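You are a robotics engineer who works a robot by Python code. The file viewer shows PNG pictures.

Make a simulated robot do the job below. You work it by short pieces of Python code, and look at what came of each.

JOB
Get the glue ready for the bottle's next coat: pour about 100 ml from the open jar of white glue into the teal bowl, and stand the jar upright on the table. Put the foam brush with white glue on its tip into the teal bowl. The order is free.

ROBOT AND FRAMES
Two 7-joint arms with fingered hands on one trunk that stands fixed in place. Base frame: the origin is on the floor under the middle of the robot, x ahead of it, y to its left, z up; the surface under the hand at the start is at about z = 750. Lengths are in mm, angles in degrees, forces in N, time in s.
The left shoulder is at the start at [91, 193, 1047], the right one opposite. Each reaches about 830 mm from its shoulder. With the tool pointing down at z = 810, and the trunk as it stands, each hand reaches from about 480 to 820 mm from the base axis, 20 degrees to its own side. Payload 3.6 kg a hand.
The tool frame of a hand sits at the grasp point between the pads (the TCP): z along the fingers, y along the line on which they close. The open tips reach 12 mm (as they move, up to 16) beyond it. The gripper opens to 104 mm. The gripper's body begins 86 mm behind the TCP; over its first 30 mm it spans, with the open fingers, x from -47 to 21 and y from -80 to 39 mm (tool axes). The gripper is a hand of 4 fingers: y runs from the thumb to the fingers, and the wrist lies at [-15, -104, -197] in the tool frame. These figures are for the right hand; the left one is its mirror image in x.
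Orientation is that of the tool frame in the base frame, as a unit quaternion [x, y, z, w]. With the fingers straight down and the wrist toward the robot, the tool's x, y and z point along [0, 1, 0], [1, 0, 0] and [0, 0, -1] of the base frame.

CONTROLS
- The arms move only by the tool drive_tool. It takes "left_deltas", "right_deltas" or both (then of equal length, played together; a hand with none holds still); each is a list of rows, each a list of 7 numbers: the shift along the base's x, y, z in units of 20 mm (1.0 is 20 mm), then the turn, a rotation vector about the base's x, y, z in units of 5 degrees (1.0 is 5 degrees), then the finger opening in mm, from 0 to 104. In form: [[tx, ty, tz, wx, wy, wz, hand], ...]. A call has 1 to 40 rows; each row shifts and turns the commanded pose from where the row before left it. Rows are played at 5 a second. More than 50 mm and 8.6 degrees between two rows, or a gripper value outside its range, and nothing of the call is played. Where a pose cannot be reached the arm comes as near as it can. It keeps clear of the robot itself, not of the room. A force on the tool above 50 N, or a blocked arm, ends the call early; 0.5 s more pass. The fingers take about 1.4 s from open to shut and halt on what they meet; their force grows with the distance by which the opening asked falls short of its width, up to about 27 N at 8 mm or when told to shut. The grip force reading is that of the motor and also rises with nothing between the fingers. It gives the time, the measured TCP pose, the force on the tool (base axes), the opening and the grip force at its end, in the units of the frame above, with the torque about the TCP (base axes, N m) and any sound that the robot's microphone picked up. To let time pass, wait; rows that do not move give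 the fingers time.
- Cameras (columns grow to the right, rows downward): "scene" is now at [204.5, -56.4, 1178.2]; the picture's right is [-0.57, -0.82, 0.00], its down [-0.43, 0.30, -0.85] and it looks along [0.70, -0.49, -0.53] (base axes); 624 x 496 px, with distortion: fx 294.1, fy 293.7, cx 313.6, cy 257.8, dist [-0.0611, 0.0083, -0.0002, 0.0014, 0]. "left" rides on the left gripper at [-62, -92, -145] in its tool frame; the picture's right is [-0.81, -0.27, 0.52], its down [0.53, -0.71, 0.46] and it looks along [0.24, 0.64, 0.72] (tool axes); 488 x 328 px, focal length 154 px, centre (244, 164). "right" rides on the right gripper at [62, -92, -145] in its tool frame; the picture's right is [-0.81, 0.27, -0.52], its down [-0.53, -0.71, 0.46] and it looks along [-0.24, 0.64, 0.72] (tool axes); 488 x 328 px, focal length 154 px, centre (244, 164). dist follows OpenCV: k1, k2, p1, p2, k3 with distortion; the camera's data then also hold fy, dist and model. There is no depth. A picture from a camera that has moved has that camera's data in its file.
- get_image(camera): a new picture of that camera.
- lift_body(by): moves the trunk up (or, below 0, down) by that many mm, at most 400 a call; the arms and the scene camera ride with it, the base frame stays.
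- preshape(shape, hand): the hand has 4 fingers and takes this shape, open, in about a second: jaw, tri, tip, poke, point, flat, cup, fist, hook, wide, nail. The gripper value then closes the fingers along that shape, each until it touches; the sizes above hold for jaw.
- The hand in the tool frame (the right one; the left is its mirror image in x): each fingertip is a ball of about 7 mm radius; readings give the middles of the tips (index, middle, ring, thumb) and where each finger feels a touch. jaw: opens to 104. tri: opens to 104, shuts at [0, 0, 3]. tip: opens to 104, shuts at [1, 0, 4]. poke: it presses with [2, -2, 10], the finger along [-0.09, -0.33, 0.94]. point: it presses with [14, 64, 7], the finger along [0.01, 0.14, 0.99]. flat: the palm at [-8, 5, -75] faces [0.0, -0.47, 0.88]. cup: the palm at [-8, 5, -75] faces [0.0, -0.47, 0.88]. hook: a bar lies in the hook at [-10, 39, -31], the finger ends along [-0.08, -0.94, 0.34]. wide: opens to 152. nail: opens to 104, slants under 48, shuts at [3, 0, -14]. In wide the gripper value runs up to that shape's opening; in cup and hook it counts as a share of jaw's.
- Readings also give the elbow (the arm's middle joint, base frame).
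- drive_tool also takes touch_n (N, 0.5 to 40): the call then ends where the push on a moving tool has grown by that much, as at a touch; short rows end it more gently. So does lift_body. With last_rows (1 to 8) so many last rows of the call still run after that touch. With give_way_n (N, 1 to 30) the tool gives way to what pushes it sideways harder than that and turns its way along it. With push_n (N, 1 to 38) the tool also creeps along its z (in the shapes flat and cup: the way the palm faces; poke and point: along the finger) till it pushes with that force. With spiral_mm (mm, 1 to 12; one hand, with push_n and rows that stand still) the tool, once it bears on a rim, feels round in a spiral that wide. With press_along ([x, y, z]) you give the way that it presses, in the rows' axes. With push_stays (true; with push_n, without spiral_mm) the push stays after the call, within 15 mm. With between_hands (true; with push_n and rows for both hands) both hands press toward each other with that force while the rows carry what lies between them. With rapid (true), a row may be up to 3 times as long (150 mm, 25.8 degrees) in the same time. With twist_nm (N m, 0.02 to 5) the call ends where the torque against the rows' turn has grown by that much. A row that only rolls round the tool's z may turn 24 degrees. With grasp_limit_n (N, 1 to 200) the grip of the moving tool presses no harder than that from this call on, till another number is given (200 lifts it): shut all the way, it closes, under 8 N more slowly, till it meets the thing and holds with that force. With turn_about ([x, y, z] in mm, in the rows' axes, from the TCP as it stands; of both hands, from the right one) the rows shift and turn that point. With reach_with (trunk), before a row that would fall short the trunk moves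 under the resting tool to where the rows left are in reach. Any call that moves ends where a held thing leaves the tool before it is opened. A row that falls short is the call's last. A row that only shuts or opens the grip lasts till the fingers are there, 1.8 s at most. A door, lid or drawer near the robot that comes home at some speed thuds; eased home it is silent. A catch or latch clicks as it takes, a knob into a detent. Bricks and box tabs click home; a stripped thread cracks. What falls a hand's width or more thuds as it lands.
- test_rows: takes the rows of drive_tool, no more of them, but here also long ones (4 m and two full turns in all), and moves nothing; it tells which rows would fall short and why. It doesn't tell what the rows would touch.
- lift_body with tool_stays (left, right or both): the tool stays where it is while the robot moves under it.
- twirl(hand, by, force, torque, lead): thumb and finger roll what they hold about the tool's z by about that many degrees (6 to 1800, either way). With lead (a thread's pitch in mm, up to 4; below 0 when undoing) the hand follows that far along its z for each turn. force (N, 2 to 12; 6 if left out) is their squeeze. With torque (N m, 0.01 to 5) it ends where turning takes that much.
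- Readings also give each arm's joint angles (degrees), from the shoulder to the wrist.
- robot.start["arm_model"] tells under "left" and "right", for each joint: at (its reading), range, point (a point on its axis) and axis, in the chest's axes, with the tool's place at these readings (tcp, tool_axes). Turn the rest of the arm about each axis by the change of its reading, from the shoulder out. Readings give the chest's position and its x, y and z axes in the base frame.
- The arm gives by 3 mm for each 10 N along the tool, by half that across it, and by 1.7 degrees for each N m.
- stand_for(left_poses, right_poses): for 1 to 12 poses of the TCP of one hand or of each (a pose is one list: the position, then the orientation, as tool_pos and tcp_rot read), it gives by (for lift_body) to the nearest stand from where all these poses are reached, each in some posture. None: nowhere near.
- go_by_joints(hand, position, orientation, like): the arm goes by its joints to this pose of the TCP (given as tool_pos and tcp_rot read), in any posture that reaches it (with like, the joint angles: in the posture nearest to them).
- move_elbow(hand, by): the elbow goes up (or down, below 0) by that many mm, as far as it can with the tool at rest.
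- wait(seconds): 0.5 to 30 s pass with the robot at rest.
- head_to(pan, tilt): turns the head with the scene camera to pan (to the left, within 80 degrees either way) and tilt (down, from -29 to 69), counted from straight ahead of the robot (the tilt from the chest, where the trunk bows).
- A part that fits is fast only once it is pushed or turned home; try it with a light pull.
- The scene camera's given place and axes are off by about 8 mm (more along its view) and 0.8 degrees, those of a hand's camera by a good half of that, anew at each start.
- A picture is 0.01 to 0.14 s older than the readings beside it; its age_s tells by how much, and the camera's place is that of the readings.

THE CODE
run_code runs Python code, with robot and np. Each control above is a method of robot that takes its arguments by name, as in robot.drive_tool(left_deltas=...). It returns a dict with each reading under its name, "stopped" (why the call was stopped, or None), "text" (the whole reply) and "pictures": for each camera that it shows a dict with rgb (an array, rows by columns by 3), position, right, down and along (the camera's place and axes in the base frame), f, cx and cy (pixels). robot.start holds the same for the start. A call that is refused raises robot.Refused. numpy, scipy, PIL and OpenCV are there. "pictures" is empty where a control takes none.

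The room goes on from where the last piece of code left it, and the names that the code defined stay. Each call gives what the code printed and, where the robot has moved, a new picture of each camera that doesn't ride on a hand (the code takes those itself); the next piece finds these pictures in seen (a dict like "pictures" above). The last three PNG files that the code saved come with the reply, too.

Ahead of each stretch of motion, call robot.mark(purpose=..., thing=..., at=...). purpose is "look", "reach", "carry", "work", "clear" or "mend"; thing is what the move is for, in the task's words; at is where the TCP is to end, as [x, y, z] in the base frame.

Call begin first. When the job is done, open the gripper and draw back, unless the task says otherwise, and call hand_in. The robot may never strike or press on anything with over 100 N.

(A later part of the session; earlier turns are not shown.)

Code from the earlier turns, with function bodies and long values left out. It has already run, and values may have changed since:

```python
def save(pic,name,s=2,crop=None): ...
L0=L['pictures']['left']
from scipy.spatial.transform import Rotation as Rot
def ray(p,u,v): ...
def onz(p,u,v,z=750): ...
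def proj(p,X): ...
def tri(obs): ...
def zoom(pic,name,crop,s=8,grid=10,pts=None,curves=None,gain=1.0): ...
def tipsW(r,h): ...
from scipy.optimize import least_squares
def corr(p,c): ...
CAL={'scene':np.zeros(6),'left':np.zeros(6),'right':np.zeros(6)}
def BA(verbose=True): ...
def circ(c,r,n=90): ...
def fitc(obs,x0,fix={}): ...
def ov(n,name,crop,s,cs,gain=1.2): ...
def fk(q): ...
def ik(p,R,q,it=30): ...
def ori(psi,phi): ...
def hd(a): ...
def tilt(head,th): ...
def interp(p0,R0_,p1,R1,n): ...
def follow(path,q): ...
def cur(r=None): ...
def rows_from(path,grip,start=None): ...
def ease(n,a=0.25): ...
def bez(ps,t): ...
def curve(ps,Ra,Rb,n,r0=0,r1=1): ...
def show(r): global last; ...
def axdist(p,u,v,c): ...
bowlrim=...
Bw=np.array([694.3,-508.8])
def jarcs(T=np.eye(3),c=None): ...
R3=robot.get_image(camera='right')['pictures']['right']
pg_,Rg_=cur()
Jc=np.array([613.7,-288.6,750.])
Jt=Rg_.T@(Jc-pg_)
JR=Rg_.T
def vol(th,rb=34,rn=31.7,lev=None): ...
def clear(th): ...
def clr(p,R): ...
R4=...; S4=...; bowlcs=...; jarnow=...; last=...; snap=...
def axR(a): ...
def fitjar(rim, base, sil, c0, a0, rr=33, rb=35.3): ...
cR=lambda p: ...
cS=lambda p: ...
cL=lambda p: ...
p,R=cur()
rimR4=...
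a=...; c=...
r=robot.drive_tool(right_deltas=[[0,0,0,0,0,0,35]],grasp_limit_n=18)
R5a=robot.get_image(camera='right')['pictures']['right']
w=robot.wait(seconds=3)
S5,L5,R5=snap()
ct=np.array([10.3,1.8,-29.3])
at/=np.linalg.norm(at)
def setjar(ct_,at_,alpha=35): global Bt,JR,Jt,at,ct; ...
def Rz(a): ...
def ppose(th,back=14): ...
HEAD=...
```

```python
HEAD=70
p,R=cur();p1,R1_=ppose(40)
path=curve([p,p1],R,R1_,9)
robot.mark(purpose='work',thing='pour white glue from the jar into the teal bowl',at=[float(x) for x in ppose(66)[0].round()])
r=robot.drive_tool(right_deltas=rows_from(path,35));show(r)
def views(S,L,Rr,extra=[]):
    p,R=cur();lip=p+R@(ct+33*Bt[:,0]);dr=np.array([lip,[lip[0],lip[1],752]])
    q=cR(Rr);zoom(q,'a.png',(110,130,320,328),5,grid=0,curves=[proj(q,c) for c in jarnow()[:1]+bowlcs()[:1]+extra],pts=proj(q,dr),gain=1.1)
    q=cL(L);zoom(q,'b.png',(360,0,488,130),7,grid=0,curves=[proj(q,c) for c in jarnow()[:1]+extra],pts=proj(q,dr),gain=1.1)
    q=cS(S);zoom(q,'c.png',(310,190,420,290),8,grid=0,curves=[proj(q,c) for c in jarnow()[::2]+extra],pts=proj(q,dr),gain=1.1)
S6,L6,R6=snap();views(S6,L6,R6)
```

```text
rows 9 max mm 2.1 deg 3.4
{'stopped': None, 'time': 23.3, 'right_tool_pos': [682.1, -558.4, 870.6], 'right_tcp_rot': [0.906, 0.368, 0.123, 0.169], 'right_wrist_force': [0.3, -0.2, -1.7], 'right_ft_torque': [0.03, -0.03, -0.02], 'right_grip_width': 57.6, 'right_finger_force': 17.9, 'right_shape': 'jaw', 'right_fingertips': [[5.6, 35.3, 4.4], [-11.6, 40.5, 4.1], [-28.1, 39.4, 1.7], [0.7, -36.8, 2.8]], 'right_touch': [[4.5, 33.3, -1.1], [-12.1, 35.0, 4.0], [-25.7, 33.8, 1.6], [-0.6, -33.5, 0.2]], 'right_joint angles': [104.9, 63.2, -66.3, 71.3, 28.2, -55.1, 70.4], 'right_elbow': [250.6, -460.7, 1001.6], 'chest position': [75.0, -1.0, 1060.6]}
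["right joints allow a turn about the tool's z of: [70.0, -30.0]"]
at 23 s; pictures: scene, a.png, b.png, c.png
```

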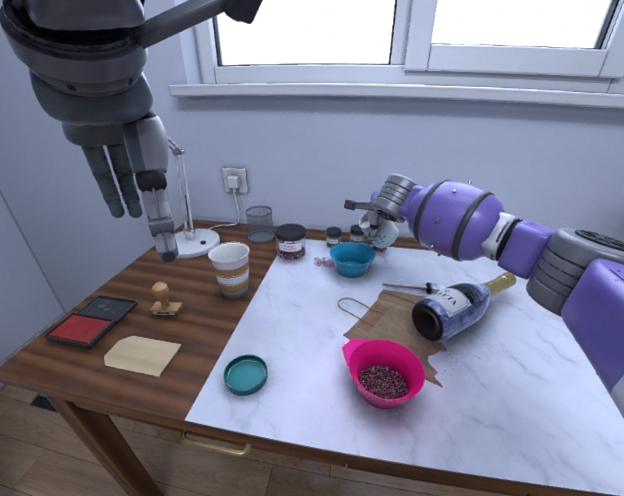

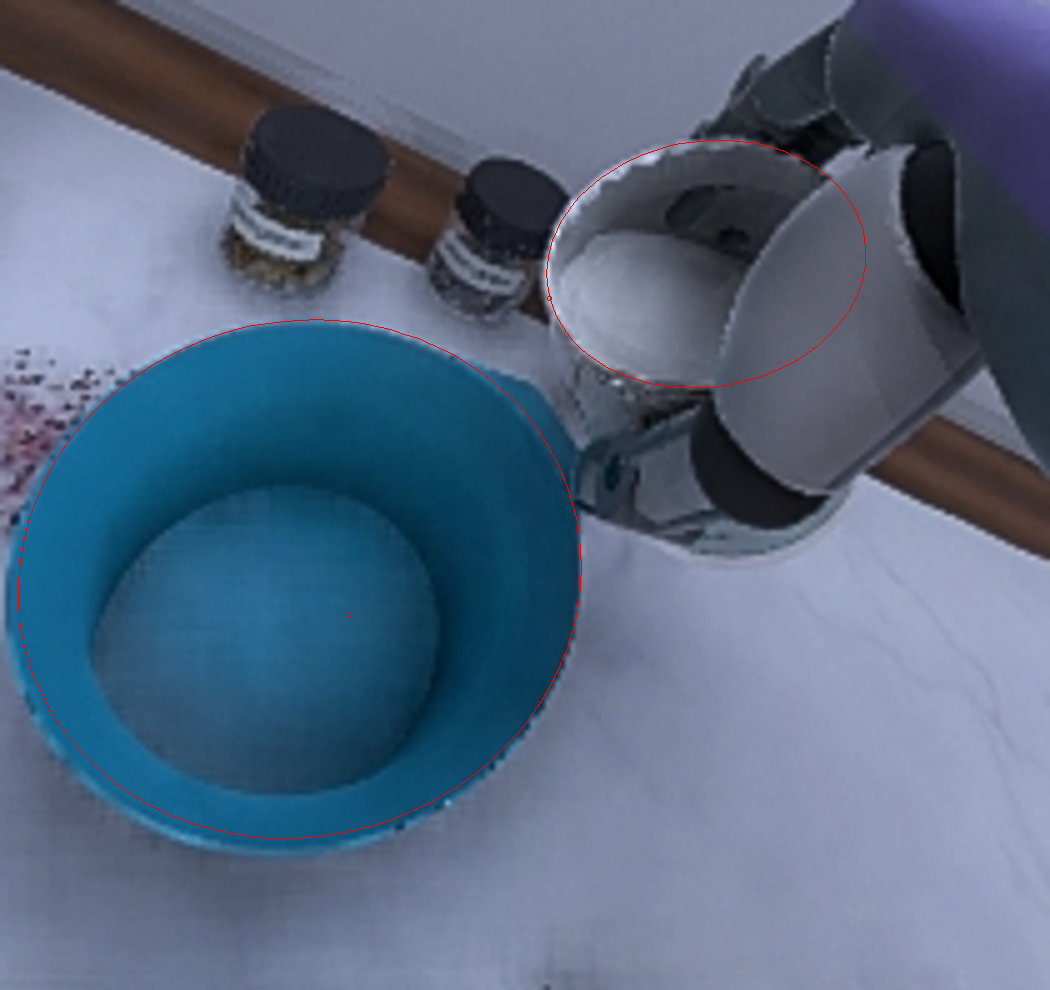

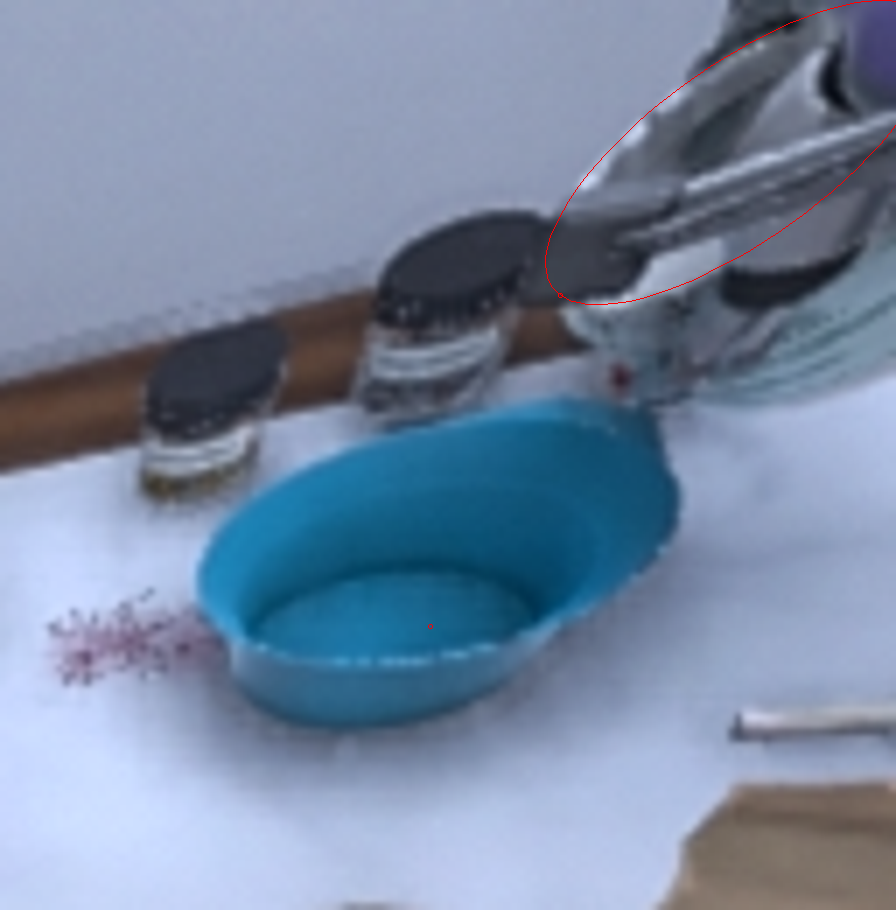

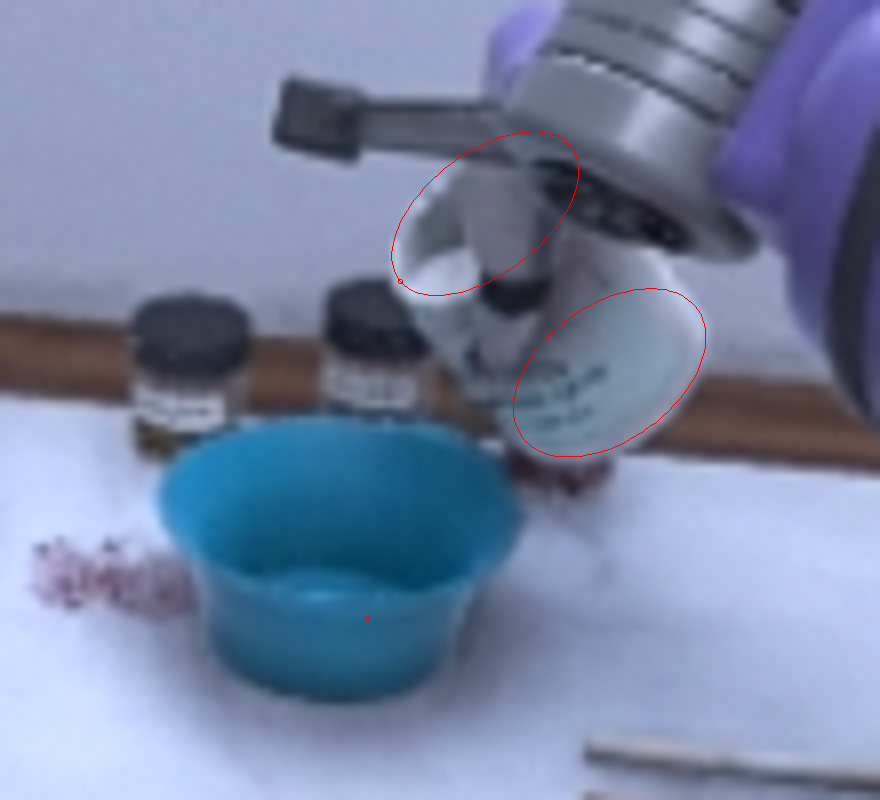

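```python
def tealmask(p):
    a=np.asarray(p['rgb']).astype(float);return (a[...,2]-a[...,0])/(a.sum(2)+1)
f5=lambda x,y,x0,y0,s:(x/s+x0-.5,y/s+y0-.5)
rim6=[f5(x,y,110,130,5) for x,y in [(5,590),(30,495),(90,410),(180,348),(310,320),(420,340),(582,560),(565,655),(500,765),(400,833),(290,857),(170,840),(70,775),(20,690)]]
bot6=[f5(x,y,110,130,5) for x,y in [(92,660),(110,585),(170,520),(280,484),(370,508),(430,580),(438,650),(405,735),(340,785),(270,797),(170,775),(110,715)]]
rim4=[f5(x,y,120,90,5) for x,y in [(125,880),(150,770),(230,665),(320,615),(420,598),(614,790),(595,880),(530,980),(450,1035),(160,990)]]
print(fitc([(cR(R6),rim6),(cR(R4),rim4)],[694,-508,801,60]),fitc([(cR(R6),rim6),(cR(R4),rim4)]+bowlrim,[694,-508,801,60]))
print(fitc([(cR(R6),bot6)],[694,-508,752,40],{'z':752.5}))
def pp(th): return ppose(th,np.interp(th,[40,56],[14,9]))
path=[pp(t) for t in 40+16*ease(14)]
print([clr(*c) for c in path])
r=robot.drive_tool(right_deltas=rows_from(path,35));show(r)
S7,L7,R7=snap();views(S7,L7,R7)
```

```text
(array([ 693.1, -507.3,  800.4,   60.7]), 0.42) (array([ 692.1, -506.5,  802.4,   59.9]), 0.49)
(array([ 695. , -507.8,  752.5,   39.9]), 1.32)
[12.4, 12.5, 12.6, 12.8, 13.0, 13.4, 13.7, 14.0, 14.2, 14.4, 14.6, 14.6, 14.9, 15.1]
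rows 14 max mm 1.9 deg 1.4
{'stopped': None, 'time': 26.4, 'right_tool_pos': [684.5, -555.2, 858.9], 'right_tcp_rot': [0.881, 0.39, 0.029, 0.266], 'right_wrist_force': [0.4, -0.5, -0.9], 'right_ft_torque': [0.03, 0.0, -0.02], 'right_grip_width': 57.6, 'right_finger_force': 17.9, 'right_shape': 'jaw', 'right_fingertips': [[5.6, 35.3, 4.4], [-11.6, 40.5, 4.1], [-28.1, 39.4, 1.7], [0.7, -36.8, 2.8]], 'right_touch': [[4.5, 34.2, -0.9], [-10.9, 34.3, 4.0], [-25.7, 34.1, 2.0], [-0.4, -33.7, 0.1]], 'right_joint angles': [104.4, 59.2, -70.0, 72.1, 14.6, -61.6, 69.1], 'right_elbow': [267.4, -451.6, 989.0], 'chest position': [74.8, -1.1, 1060.7]}
["right joints allow a turn about the tool's z of: [60.0, -90.0]"]
at 27 s; pictures: scene, a.png, b.png, c.png
```

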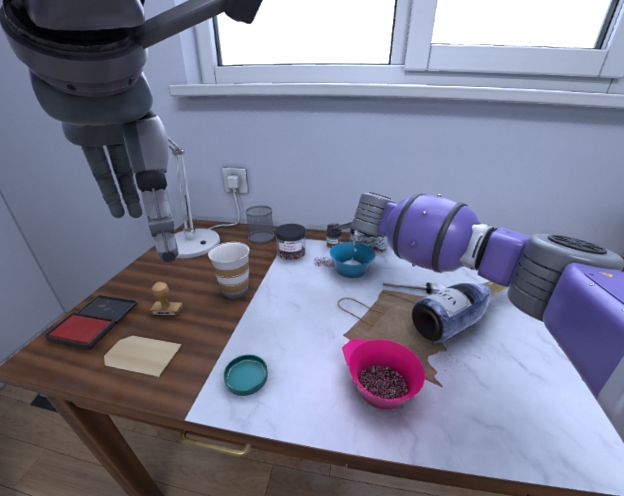

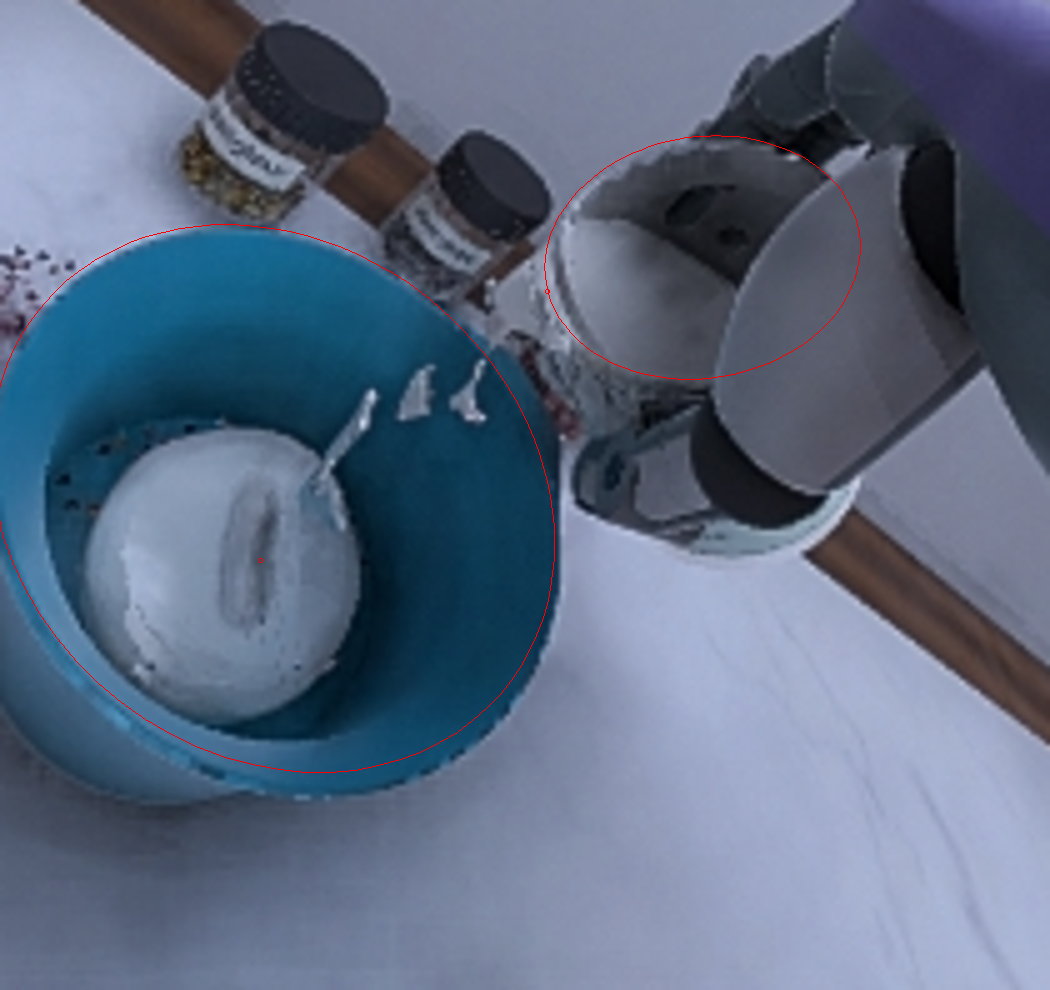

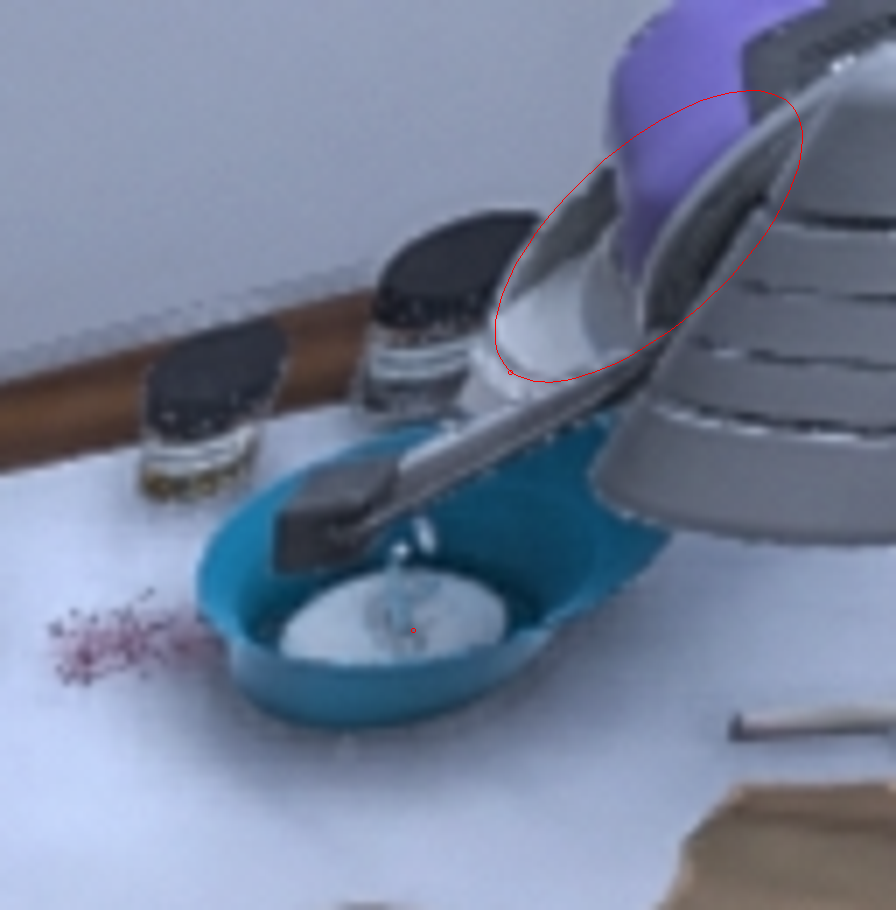

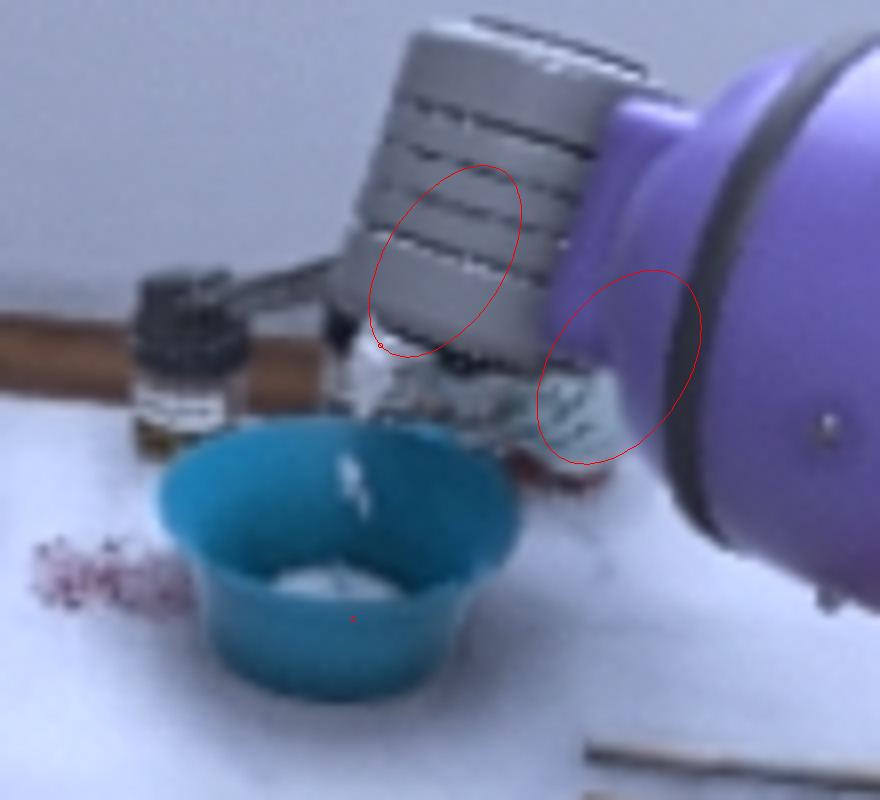

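```python
path=[pp(t) for t in 56+7*ease(7)]
r=robot.drive_tool(right_deltas=rows_from(path,35))
w=robot.wait(seconds=3);print(w['right_mean force'])
w=robot.wait(seconds=4);show(w)
S8,L8,R8=snap();views(S8,L8,R8)
```

```text
rows 7 max mm 1.3 deg 1.2
[-0.1, -0.18, -1.62]
{'stopped': None, 'time': 37.6, 'right_tool_pos': [685.7, -553.0, 858.0], 'right_tcp_rot': [0.864, 0.396, -0.011, 0.31], 'right_wrist_force': [0.3, -0.3, -1.8], 'right_mean force': [0.08, -0.09, -1.49], 'right_ft_torque': [0.05, -0.06, -0.02], 'right_grip_width': 57.6, 'right_finger_force': 17.8, 'right_shape': 'jaw', 'right_fingertips': [[5.6, 35.3, 4.4], [-11.6, 40.5, 4.1], [-28.1, 39.4, 1.7], [0.7, -36.8, 2.8]], 'right_touch': [[4.0, 34.3, -0.3], [-11.1, 35.1, 3.6], [-26.9, 33.4, 1.6], [-0.8, -33.3, 0.2]], 'right_joint angles': [104.2, 57.7, -71.7, 72.4, 9.1, -64.4, 68.0], 'right_elbow': [270.1, -443.6, 987.4], 'chest position': [74.9, -1.0, 1060.6]}
[]
at 38 s; pictures: scene, a.png, b.png, c.png
```

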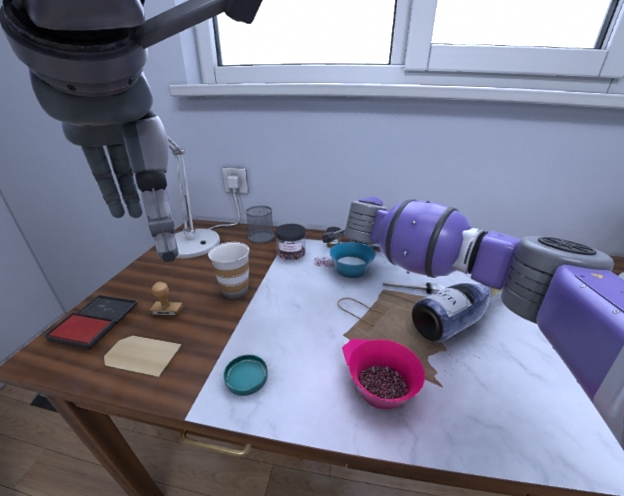

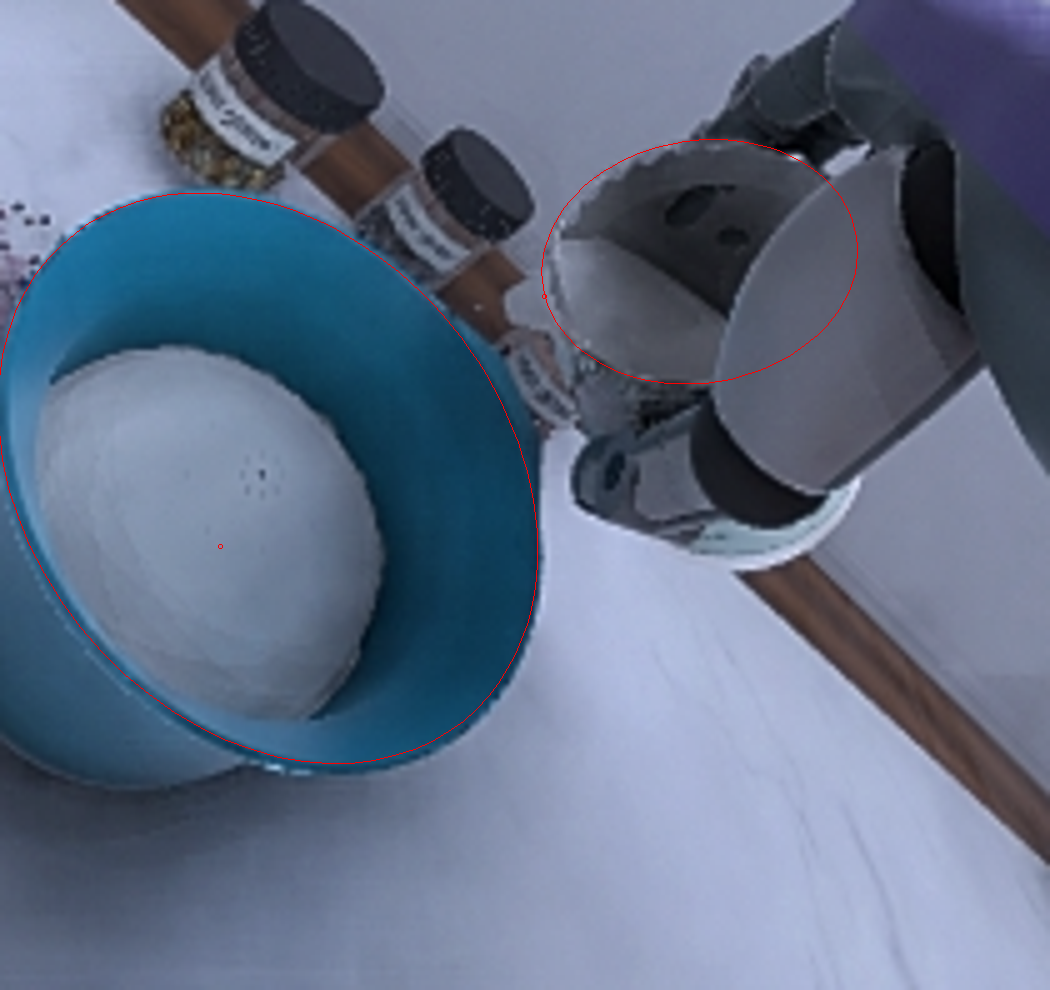

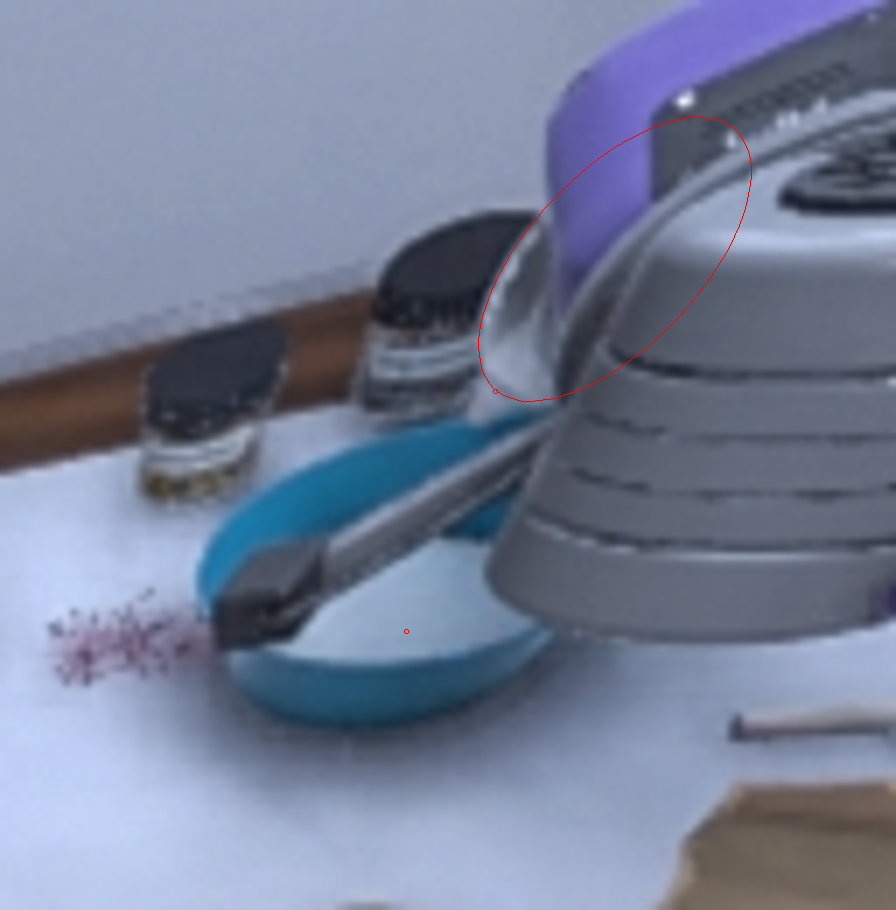

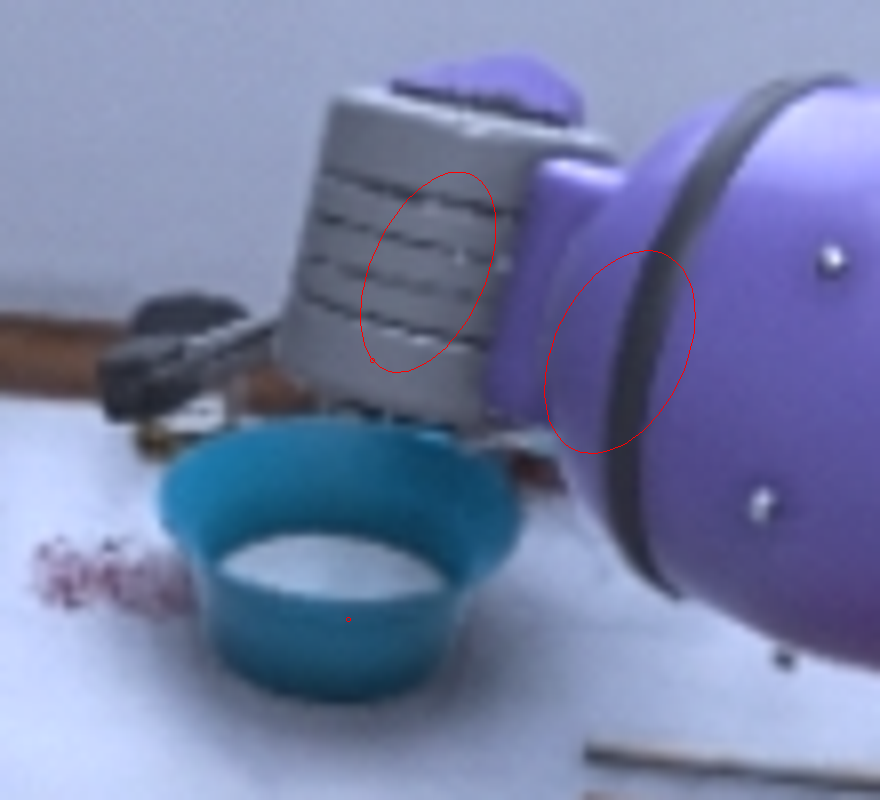

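```python
from scipy.ndimage import map_coordinates,gaussian_filter
def chan(p,kind):
    a=np.asarray(p['rgb']).astype(float)
    if kind=='red': return a[...,0]
    if kind=='lum': return a.sum(2)/3
def edges(p,c,r,kind,sign,w=3.5,n=72,thr=8):
    C=proj(p,circ(c,r,n+1))[:-1];C2=proj(p,circ(c,r+1,n+1))[:-1]
    T=np.roll(C,-1,0)-np.roll(C,1,0);N=np.stack([T[:,1],-T[:,0]],1);N/=np.linalg.norm(N,axis=1)[:,None];N*=np.sign((N*(C2-C)).sum(1))[:,None]
    im=gaussian_filter(chan(p,kind),0.6);s=np.arange(-w,w+.01,0.1);out=[]
    for c0,n0 in zip(C,N):
        xy=c0+s[:,None]*n0
        if xy.min()<1 or xy[:,0].max()>im.shape[1]-2 or xy[:,1].max()>im.shape[0]-2: continue
        v=map_coordinates(im,[xy[:,1],xy[:,0]],order=3);gq=np.gradient(v,0.1)*sign;i=np.argmax(gq)
        if gq[i]>thr and 2<i<len(s)-3: out.append(xy[i])
    return np.array(out)
E={}
for nme,pic in (('R4',R4),('R6',R6),('R7',R7),('R8',R8)):
    q=cR(pic);E[nme,'rim']=edges(q,[692.5,-507,801.5],60.3,'red',1,thr=12)
E['R6','bot']=edges(cR(R6),[694,-507.5,752.5],40,'lum',-1,thr=1.5)
E['R4','bot']=edges(cR(R4),[694,-507.5,752.5],40,'lum',-1,thr=1.5)
E['R8','glue']=edges(cR(R8),[693,-507,766],42.5,'red',-1,w=5,thr=12)
zoom(R8,'a.png',(100,150,240,300),7,grid=0,pts=np.vstack([E['R8','rim'],E['R8','glue']]),gain=1.3)
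zoom(R6,'b.png',(100,180,240,315),7,grid=10,pts=np.vstack([E['R6','rim'],E['R6','bot']]),gain=1.5)
zoom(R4,'c.png',(135,195,260,315),7,grid=10,pts=np.vstack([E['R4','rim'],E['R4','bot']]),gain=1.5)
```

```text
at 38 s; pictures: a.png, b.png, c.png
```

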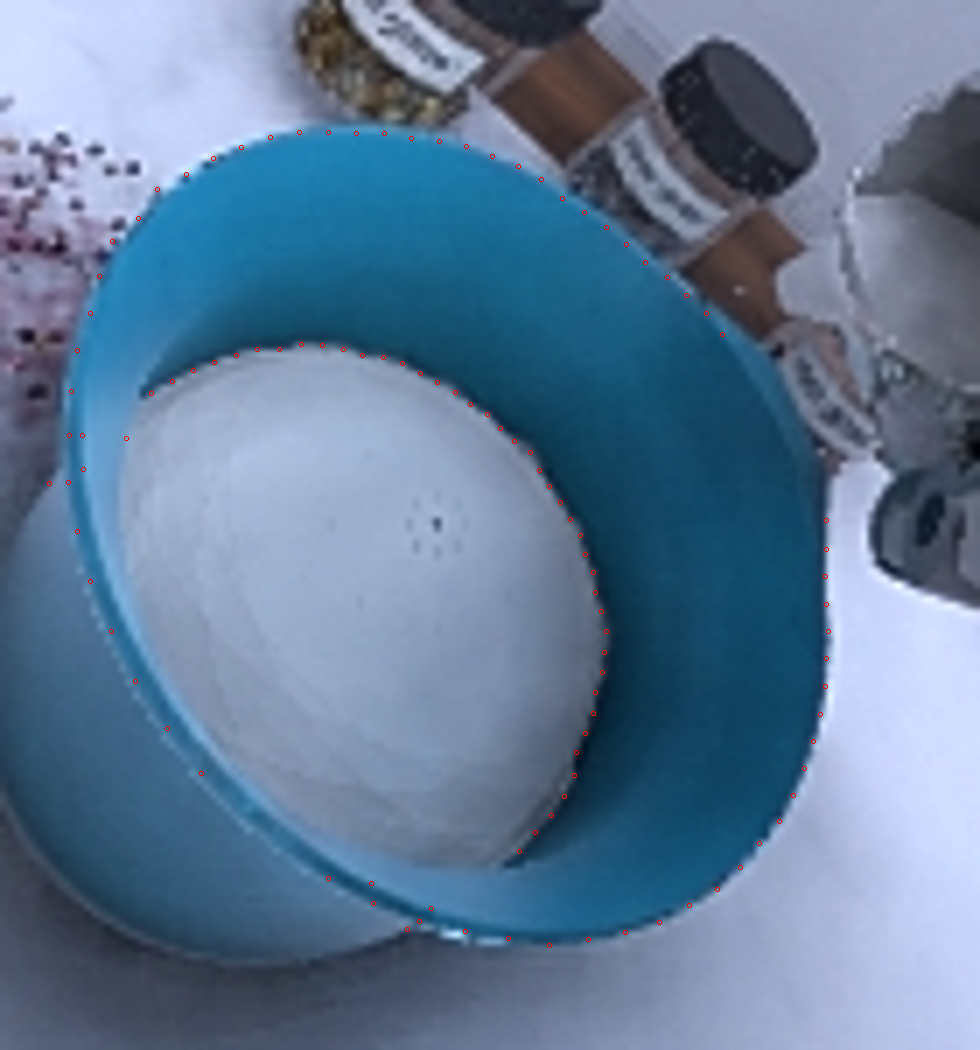

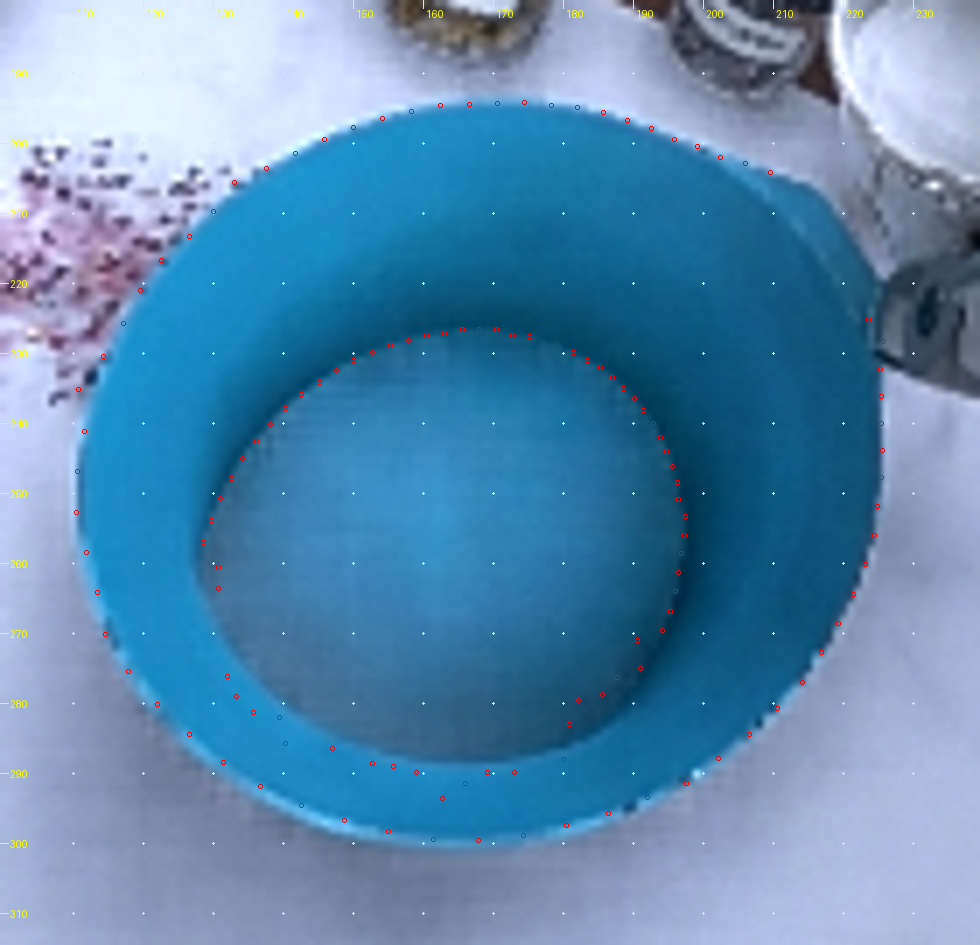

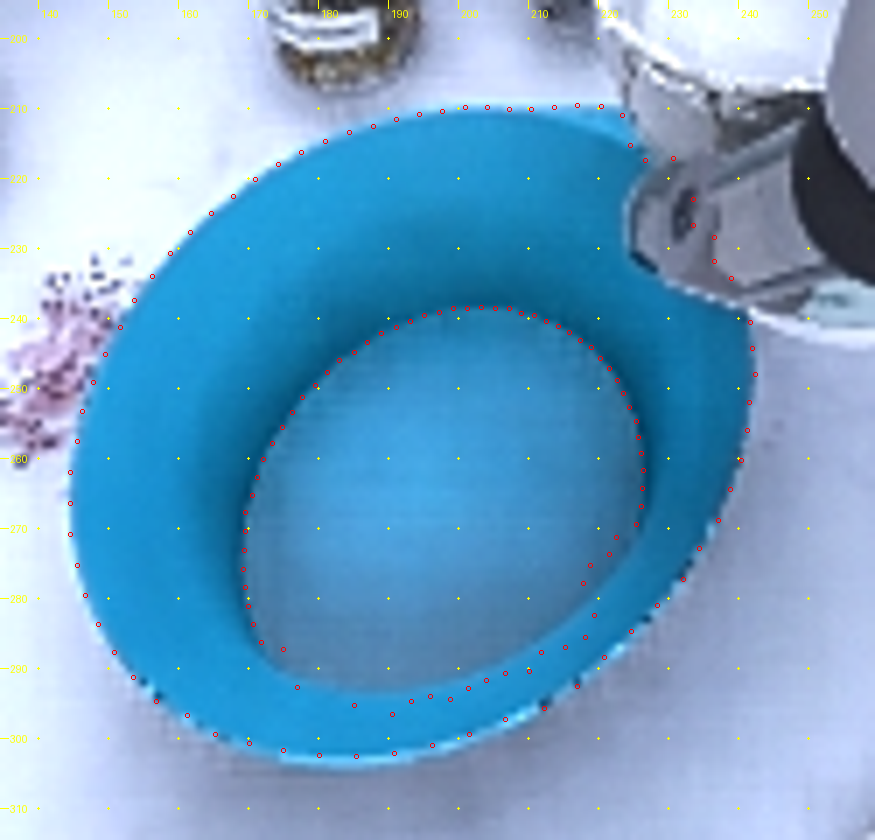

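```python
def cdist(p,c,r,uv):
    C=proj(p,circ(c,r,181));d=C[1:]-C[:-1];w=uv[:,None]-C[None,:-1]
    t=np.clip((w*d).sum(2)/(d*d).sum(1),0,1);e=w-d*t[...,None];i=np.argmin((e*e).sum(2),1);k=np.arange(len(uv))
    return np.linalg.norm(e[k,i],axis=1)*np.sign(d[i,0]*w[k,i,1]-d[i,1]*w[k,i,0])
e=E['R6','bot'];E['R6','bot']=e[e[:,1]<262]
e=E['R4','bot'];E['R4','bot']=e[(e[:,1]<266)|((e[:,0]<172)&(e[:,1]<284))]
e=E['R8','glue'];E['R8','glue']=e[e[:,0]>120]
E['R8','base']=np.array([f5(x,y,100,150,7) for x,y in [(10,815),(70,895),(150,945),(240,965),(330,955),(385,940)]])
E['S8','glue']=edges(cS(S8),[693,-507,766],42.5,'red',-1,w=2.5,thr=25);E['S8','glue']=E['S8','glue'][E['S8','glue'][:,1]<260]
E['S8','rim']=edges(cS(S8),[692.5,-507,801.5],60.3,'red',1,w=2.5,thr=20)
E['L0','rim']=edges(cL(L0),[692.5,-507,801.5],60.3,'red',1,w=2.5,thr=20)
e=edges(cL(L0),[694,-507.5,752.5],40,'lum',-1,w=2.5,thr=2);E['L0','bot']=e[e[:,1]<88]
PICS={'R4':('right',R4),'R6':('right',R6),'R7':('right',R7),'R8':('right',R8),'S8':('scene',S8),'L0':('left',L0)}
def bowlfit(glues):
    names=list(PICS)
    def un(x):
        d={'rim':(x[2],x[3]),'bot':(x[4],x[5]),'base':(750.5,x[6])}
        gl={n:(x[13+3*len(names)+2*i],x[14+3*len(names)+2*i]) for i,n in enumerate(glues)}
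        return d,gl
    def res(x):
        d,gl=un(x);r=[x[7:13]/[2,2,3,.3,.3,.3],[(x[4]-752.5)/1.5]]
        for i,n in enumerate(names):
            cam,p=PICS[n];q=corr(p,CAL[cam]+(x[7:13] if cam=='right' else 0));t=x[13+3*i:16+3*i];q['position']=q['position']+t
            r.append(t/(0.7 if cam=='right' else 3))
            for (m,k),uv in E.items():
                if m!=n or len(uv)==0: continue
                if k=='glue' and n[1:] not in gl: continue
                z,rr=gl[n[1:]] if k=='glue' else d[k]
                r.append(cdist(q,[x[0],x[1],z],rr,uv)/0.4)
        return np.concatenate(r)
    x0=np.r_[693,-507,801.5,60.3,752.5,40,41,np.zeros(6+3*len(names)),[766,42.5]*len(glues)]
    s=least_squares(res,x0,loss='cauchy');d,gl=un(s.x)
    print(s.x[:13].round(2))
    for k,(z,r_) in gl.items():
        h=z-d['bot'][0];r0=d['bot'][1];print(k,'level %.1f r %.1f depth %.1f vol %.1f'%(z,r_,h,np.pi*h*(r0*r0+r0*r_+r_*r_)/3000))
    return s.x
xb=bowlfit(['8'])
p,R=cur();a=R@at;print('tilt',np.degrees(np.arccos(a[2])))
```

```text
[ 693.22 -507.58  801.01   58.96  751.99   39.99   41.11   -1.81    2.57
    2.67    0.6     0.01   -0.26]
8 level 764.7 r 42.5 depth 12.7 vol 67.7
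tilt 63.02160260278326
at 38 s; pictures: none, as the robot has not moved
```

```python
path=[pp(t) for t in 63+7*ease(7)]
r=robot.drive_tool(right_deltas=rows_from(path,35))
w=robot.wait(seconds=2);print(w['right_mean force'])
w=robot.wait(seconds=3);show(w)
S9,L9,R9=snap()
def addpic(n,pic,z,cam='right'):
    PICS[n]=(cam,pic);q=corr(pic,CAL[cam]+(xb[7:13] if cam=='right' else 0));ww=1 if cam=='right' else 0.5
    E[n,'rim']=edges(q,[693.2,-507.6,801],59.3,'red',1,w=1.5+2*ww,thr=12)
    E[n,'glue']=e=edges(q,[693.2,-507.6,z],40+(z-752)*0.2,'red',-1,w=5*ww,thr=15)
    return q
q=addpic('R9',R9,770)
zoom(R9,'a.png',(80,135,300,300),5,grid=10,pts=np.vstack([E['R9','rim'],E['R9','glue']]),gain=1.3)
xb=bowlfit(['8','9'])
```

```text
rows 7 max mm 1.3 deg 1.2
[0.17, -0.02, -1.24]
{'stopped': None, 'time': 47.0, 'right_tool_pos': [684.3, -551.5, 858.3], 'right_tcp_rot': [0.845, 0.399, -0.054, 0.35], 'right_wrist_force': [-0.8, -0.1, -0.2], 'right_mean force': [-0.07, 0.0, -1.21], 'right_ft_torque': [0.05, 0.02, 0.01], 'right_grip_width': 57.6, 'right_finger_force': 18.1, 'right_shape': 'jaw', 'right_fingertips': [[5.6, 35.3, 4.4], [-11.6, 40.5, 4.1], [-28.1, 39.4, 1.7], [0.7, -36.8, 2.8]], 'right_touch': [[5.1, 33.1, -1.9], [-10.6, 35.4, 3.7], [-26.1, 34.4, 1.5], [0.2, -32.8, 0.1]], 'right_joint angles': [107.2, 56.7, -77.7, 72.6, 5.7, -67.3, 67.7], 'right_elbow': [275.4, -439.1, 989.6], 'chest position': [76.1, -0.5, 1055.4]}
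[]
[ 693.09 -507.11  801.37   58.95  752.07   40.06   41.1    -1.51    1.9
    2.53    0.51   -0.16   -0.28]
8 level 764.7 r 42.6 depth 12.6 vol 67.6
9 level 768.6 r 45.0 depth 16.5 vol 94.0
at 47 s; pictures: scene, a.png
```

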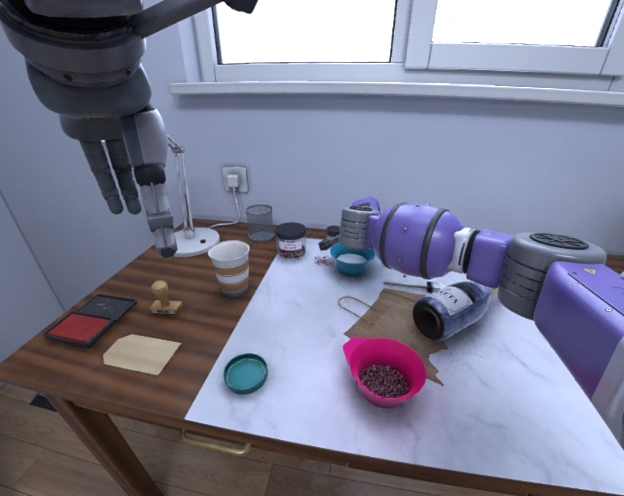

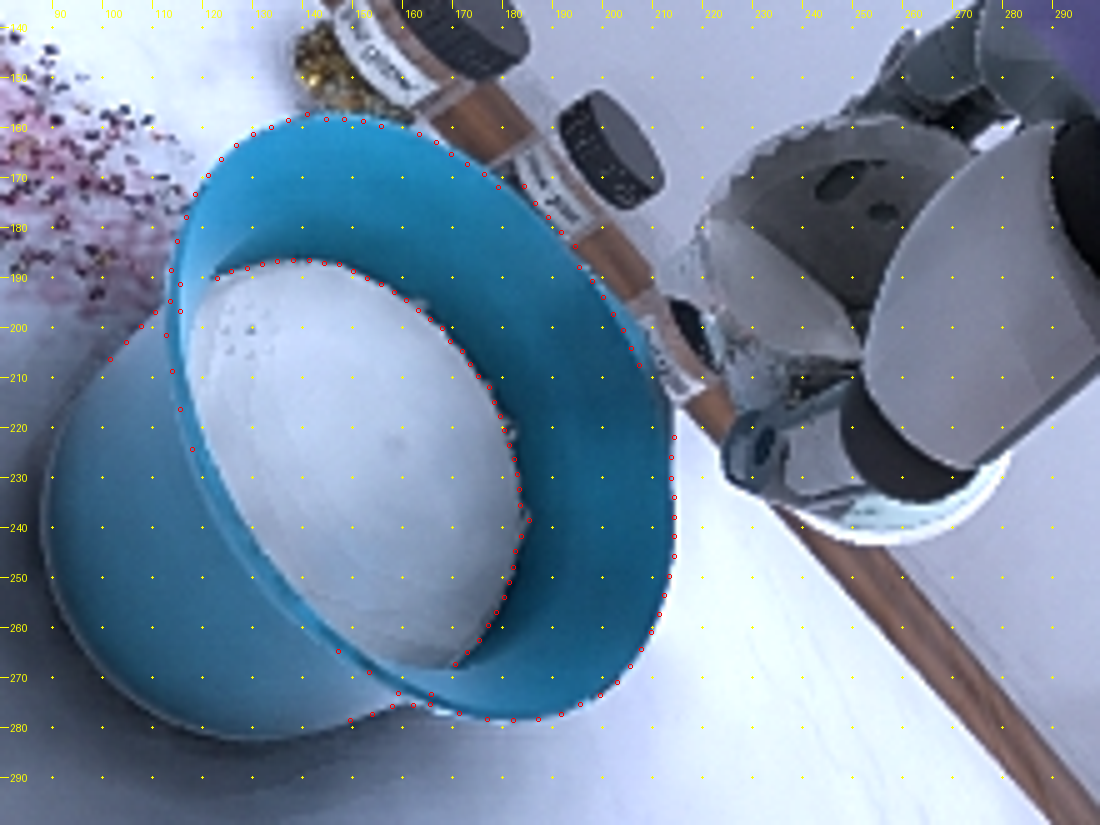

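```python
path=[pp(70.6),pp(71.2)]+[pp(71.2)]*8+[pp(t) for t in 71.2-43*ease(11)]
print([clr(*c) for c in path])
r=robot.drive_tool(right_deltas=rows_from(path,35))
w=robot.wait(seconds=4);show(w)
S10,L10,R10=snap()
q=addpic('R10',R10,769.5);e=E['R10','glue']
addpic('S10',S10,769.5,'scene');E['S10','glue']=E['S10','glue'][E['S10','glue'][:,1]<258]
addpic('L10',L10,769.5,'left');E['L10','glue']=E['L10','glue'][E['L10','glue'][:,1]<86]
zoom(R10,'a.png',(110,135,300,320),5,grid=10,pts=np.vstack([E['R10','rim'],E['R10','glue']]),gain=1.3)
zoom(L10,'b.png',(360,0,488,130),7,grid=0,pts=E['L10','glue'],gain=1.1)
xb=bowlfit(['8','9','10'])
```

```text
[22.5, 23.2, 23.2, 23.2, 23.2, 23.2, 23.2, 23.2, 23.2, 23.2, 21.7, 20.5, 18.4, 15.7, 14.4, 13.6, 12.6, 12.5, 14.7, 17.3, 18.8]
rows 21 max mm 3.5 deg 4.9
{'stopped': None, 'time': 58.3, 'right_tool_pos': [683.2, -555.8, 874.8], 'right_tcp_rot': [0.913, 0.35, 0.19, 0.092], 'right_wrist_force': [-0.6, 0.7, -1.6], 'right_mean force': [-0.07, -0.11, -1.04], 'right_ft_torque': [0.03, -0.02, 0.0], 'right_grip_width': 57.5, 'right_finger_force': 18.4, 'right_shape': 'jaw', 'right_fingertips': [[5.6, 35.3, 4.4], [-11.6, 40.5, 4.1], [-28.1, 39.4, 1.7], [0.7, -36.8, 2.8]], 'right_touch': [[5.0, 33.9, -2.3], [-11.9, 35.7, 4.9], [-26.0, 34.0, 1.6], [-0.5, -33.3, 0.7]], 'right_joint angles': [105.8, 65.4, -65.1, 69.9, 39.4, -50.5, 70.5], 'right_elbow': [238.3, -466.3, 1005.9], 'chest position': [74.4, -0.3, 1057.4]}
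[]
[ 692.17 -506.74  801.32   58.93  752.36   39.97   41.05   -0.9     3.32
    1.75    0.73   -0.26   -0.31]
8 level 764.7 r 42.5 depth 12.4 vol 66.2
9 level 768.6 r 45.0 depth 16.2 vol 92.1
10 level 772.7 r 43.1 depth 20.4 vol 110.5
at 58 s; pictures: scene, a.png, b.png
```

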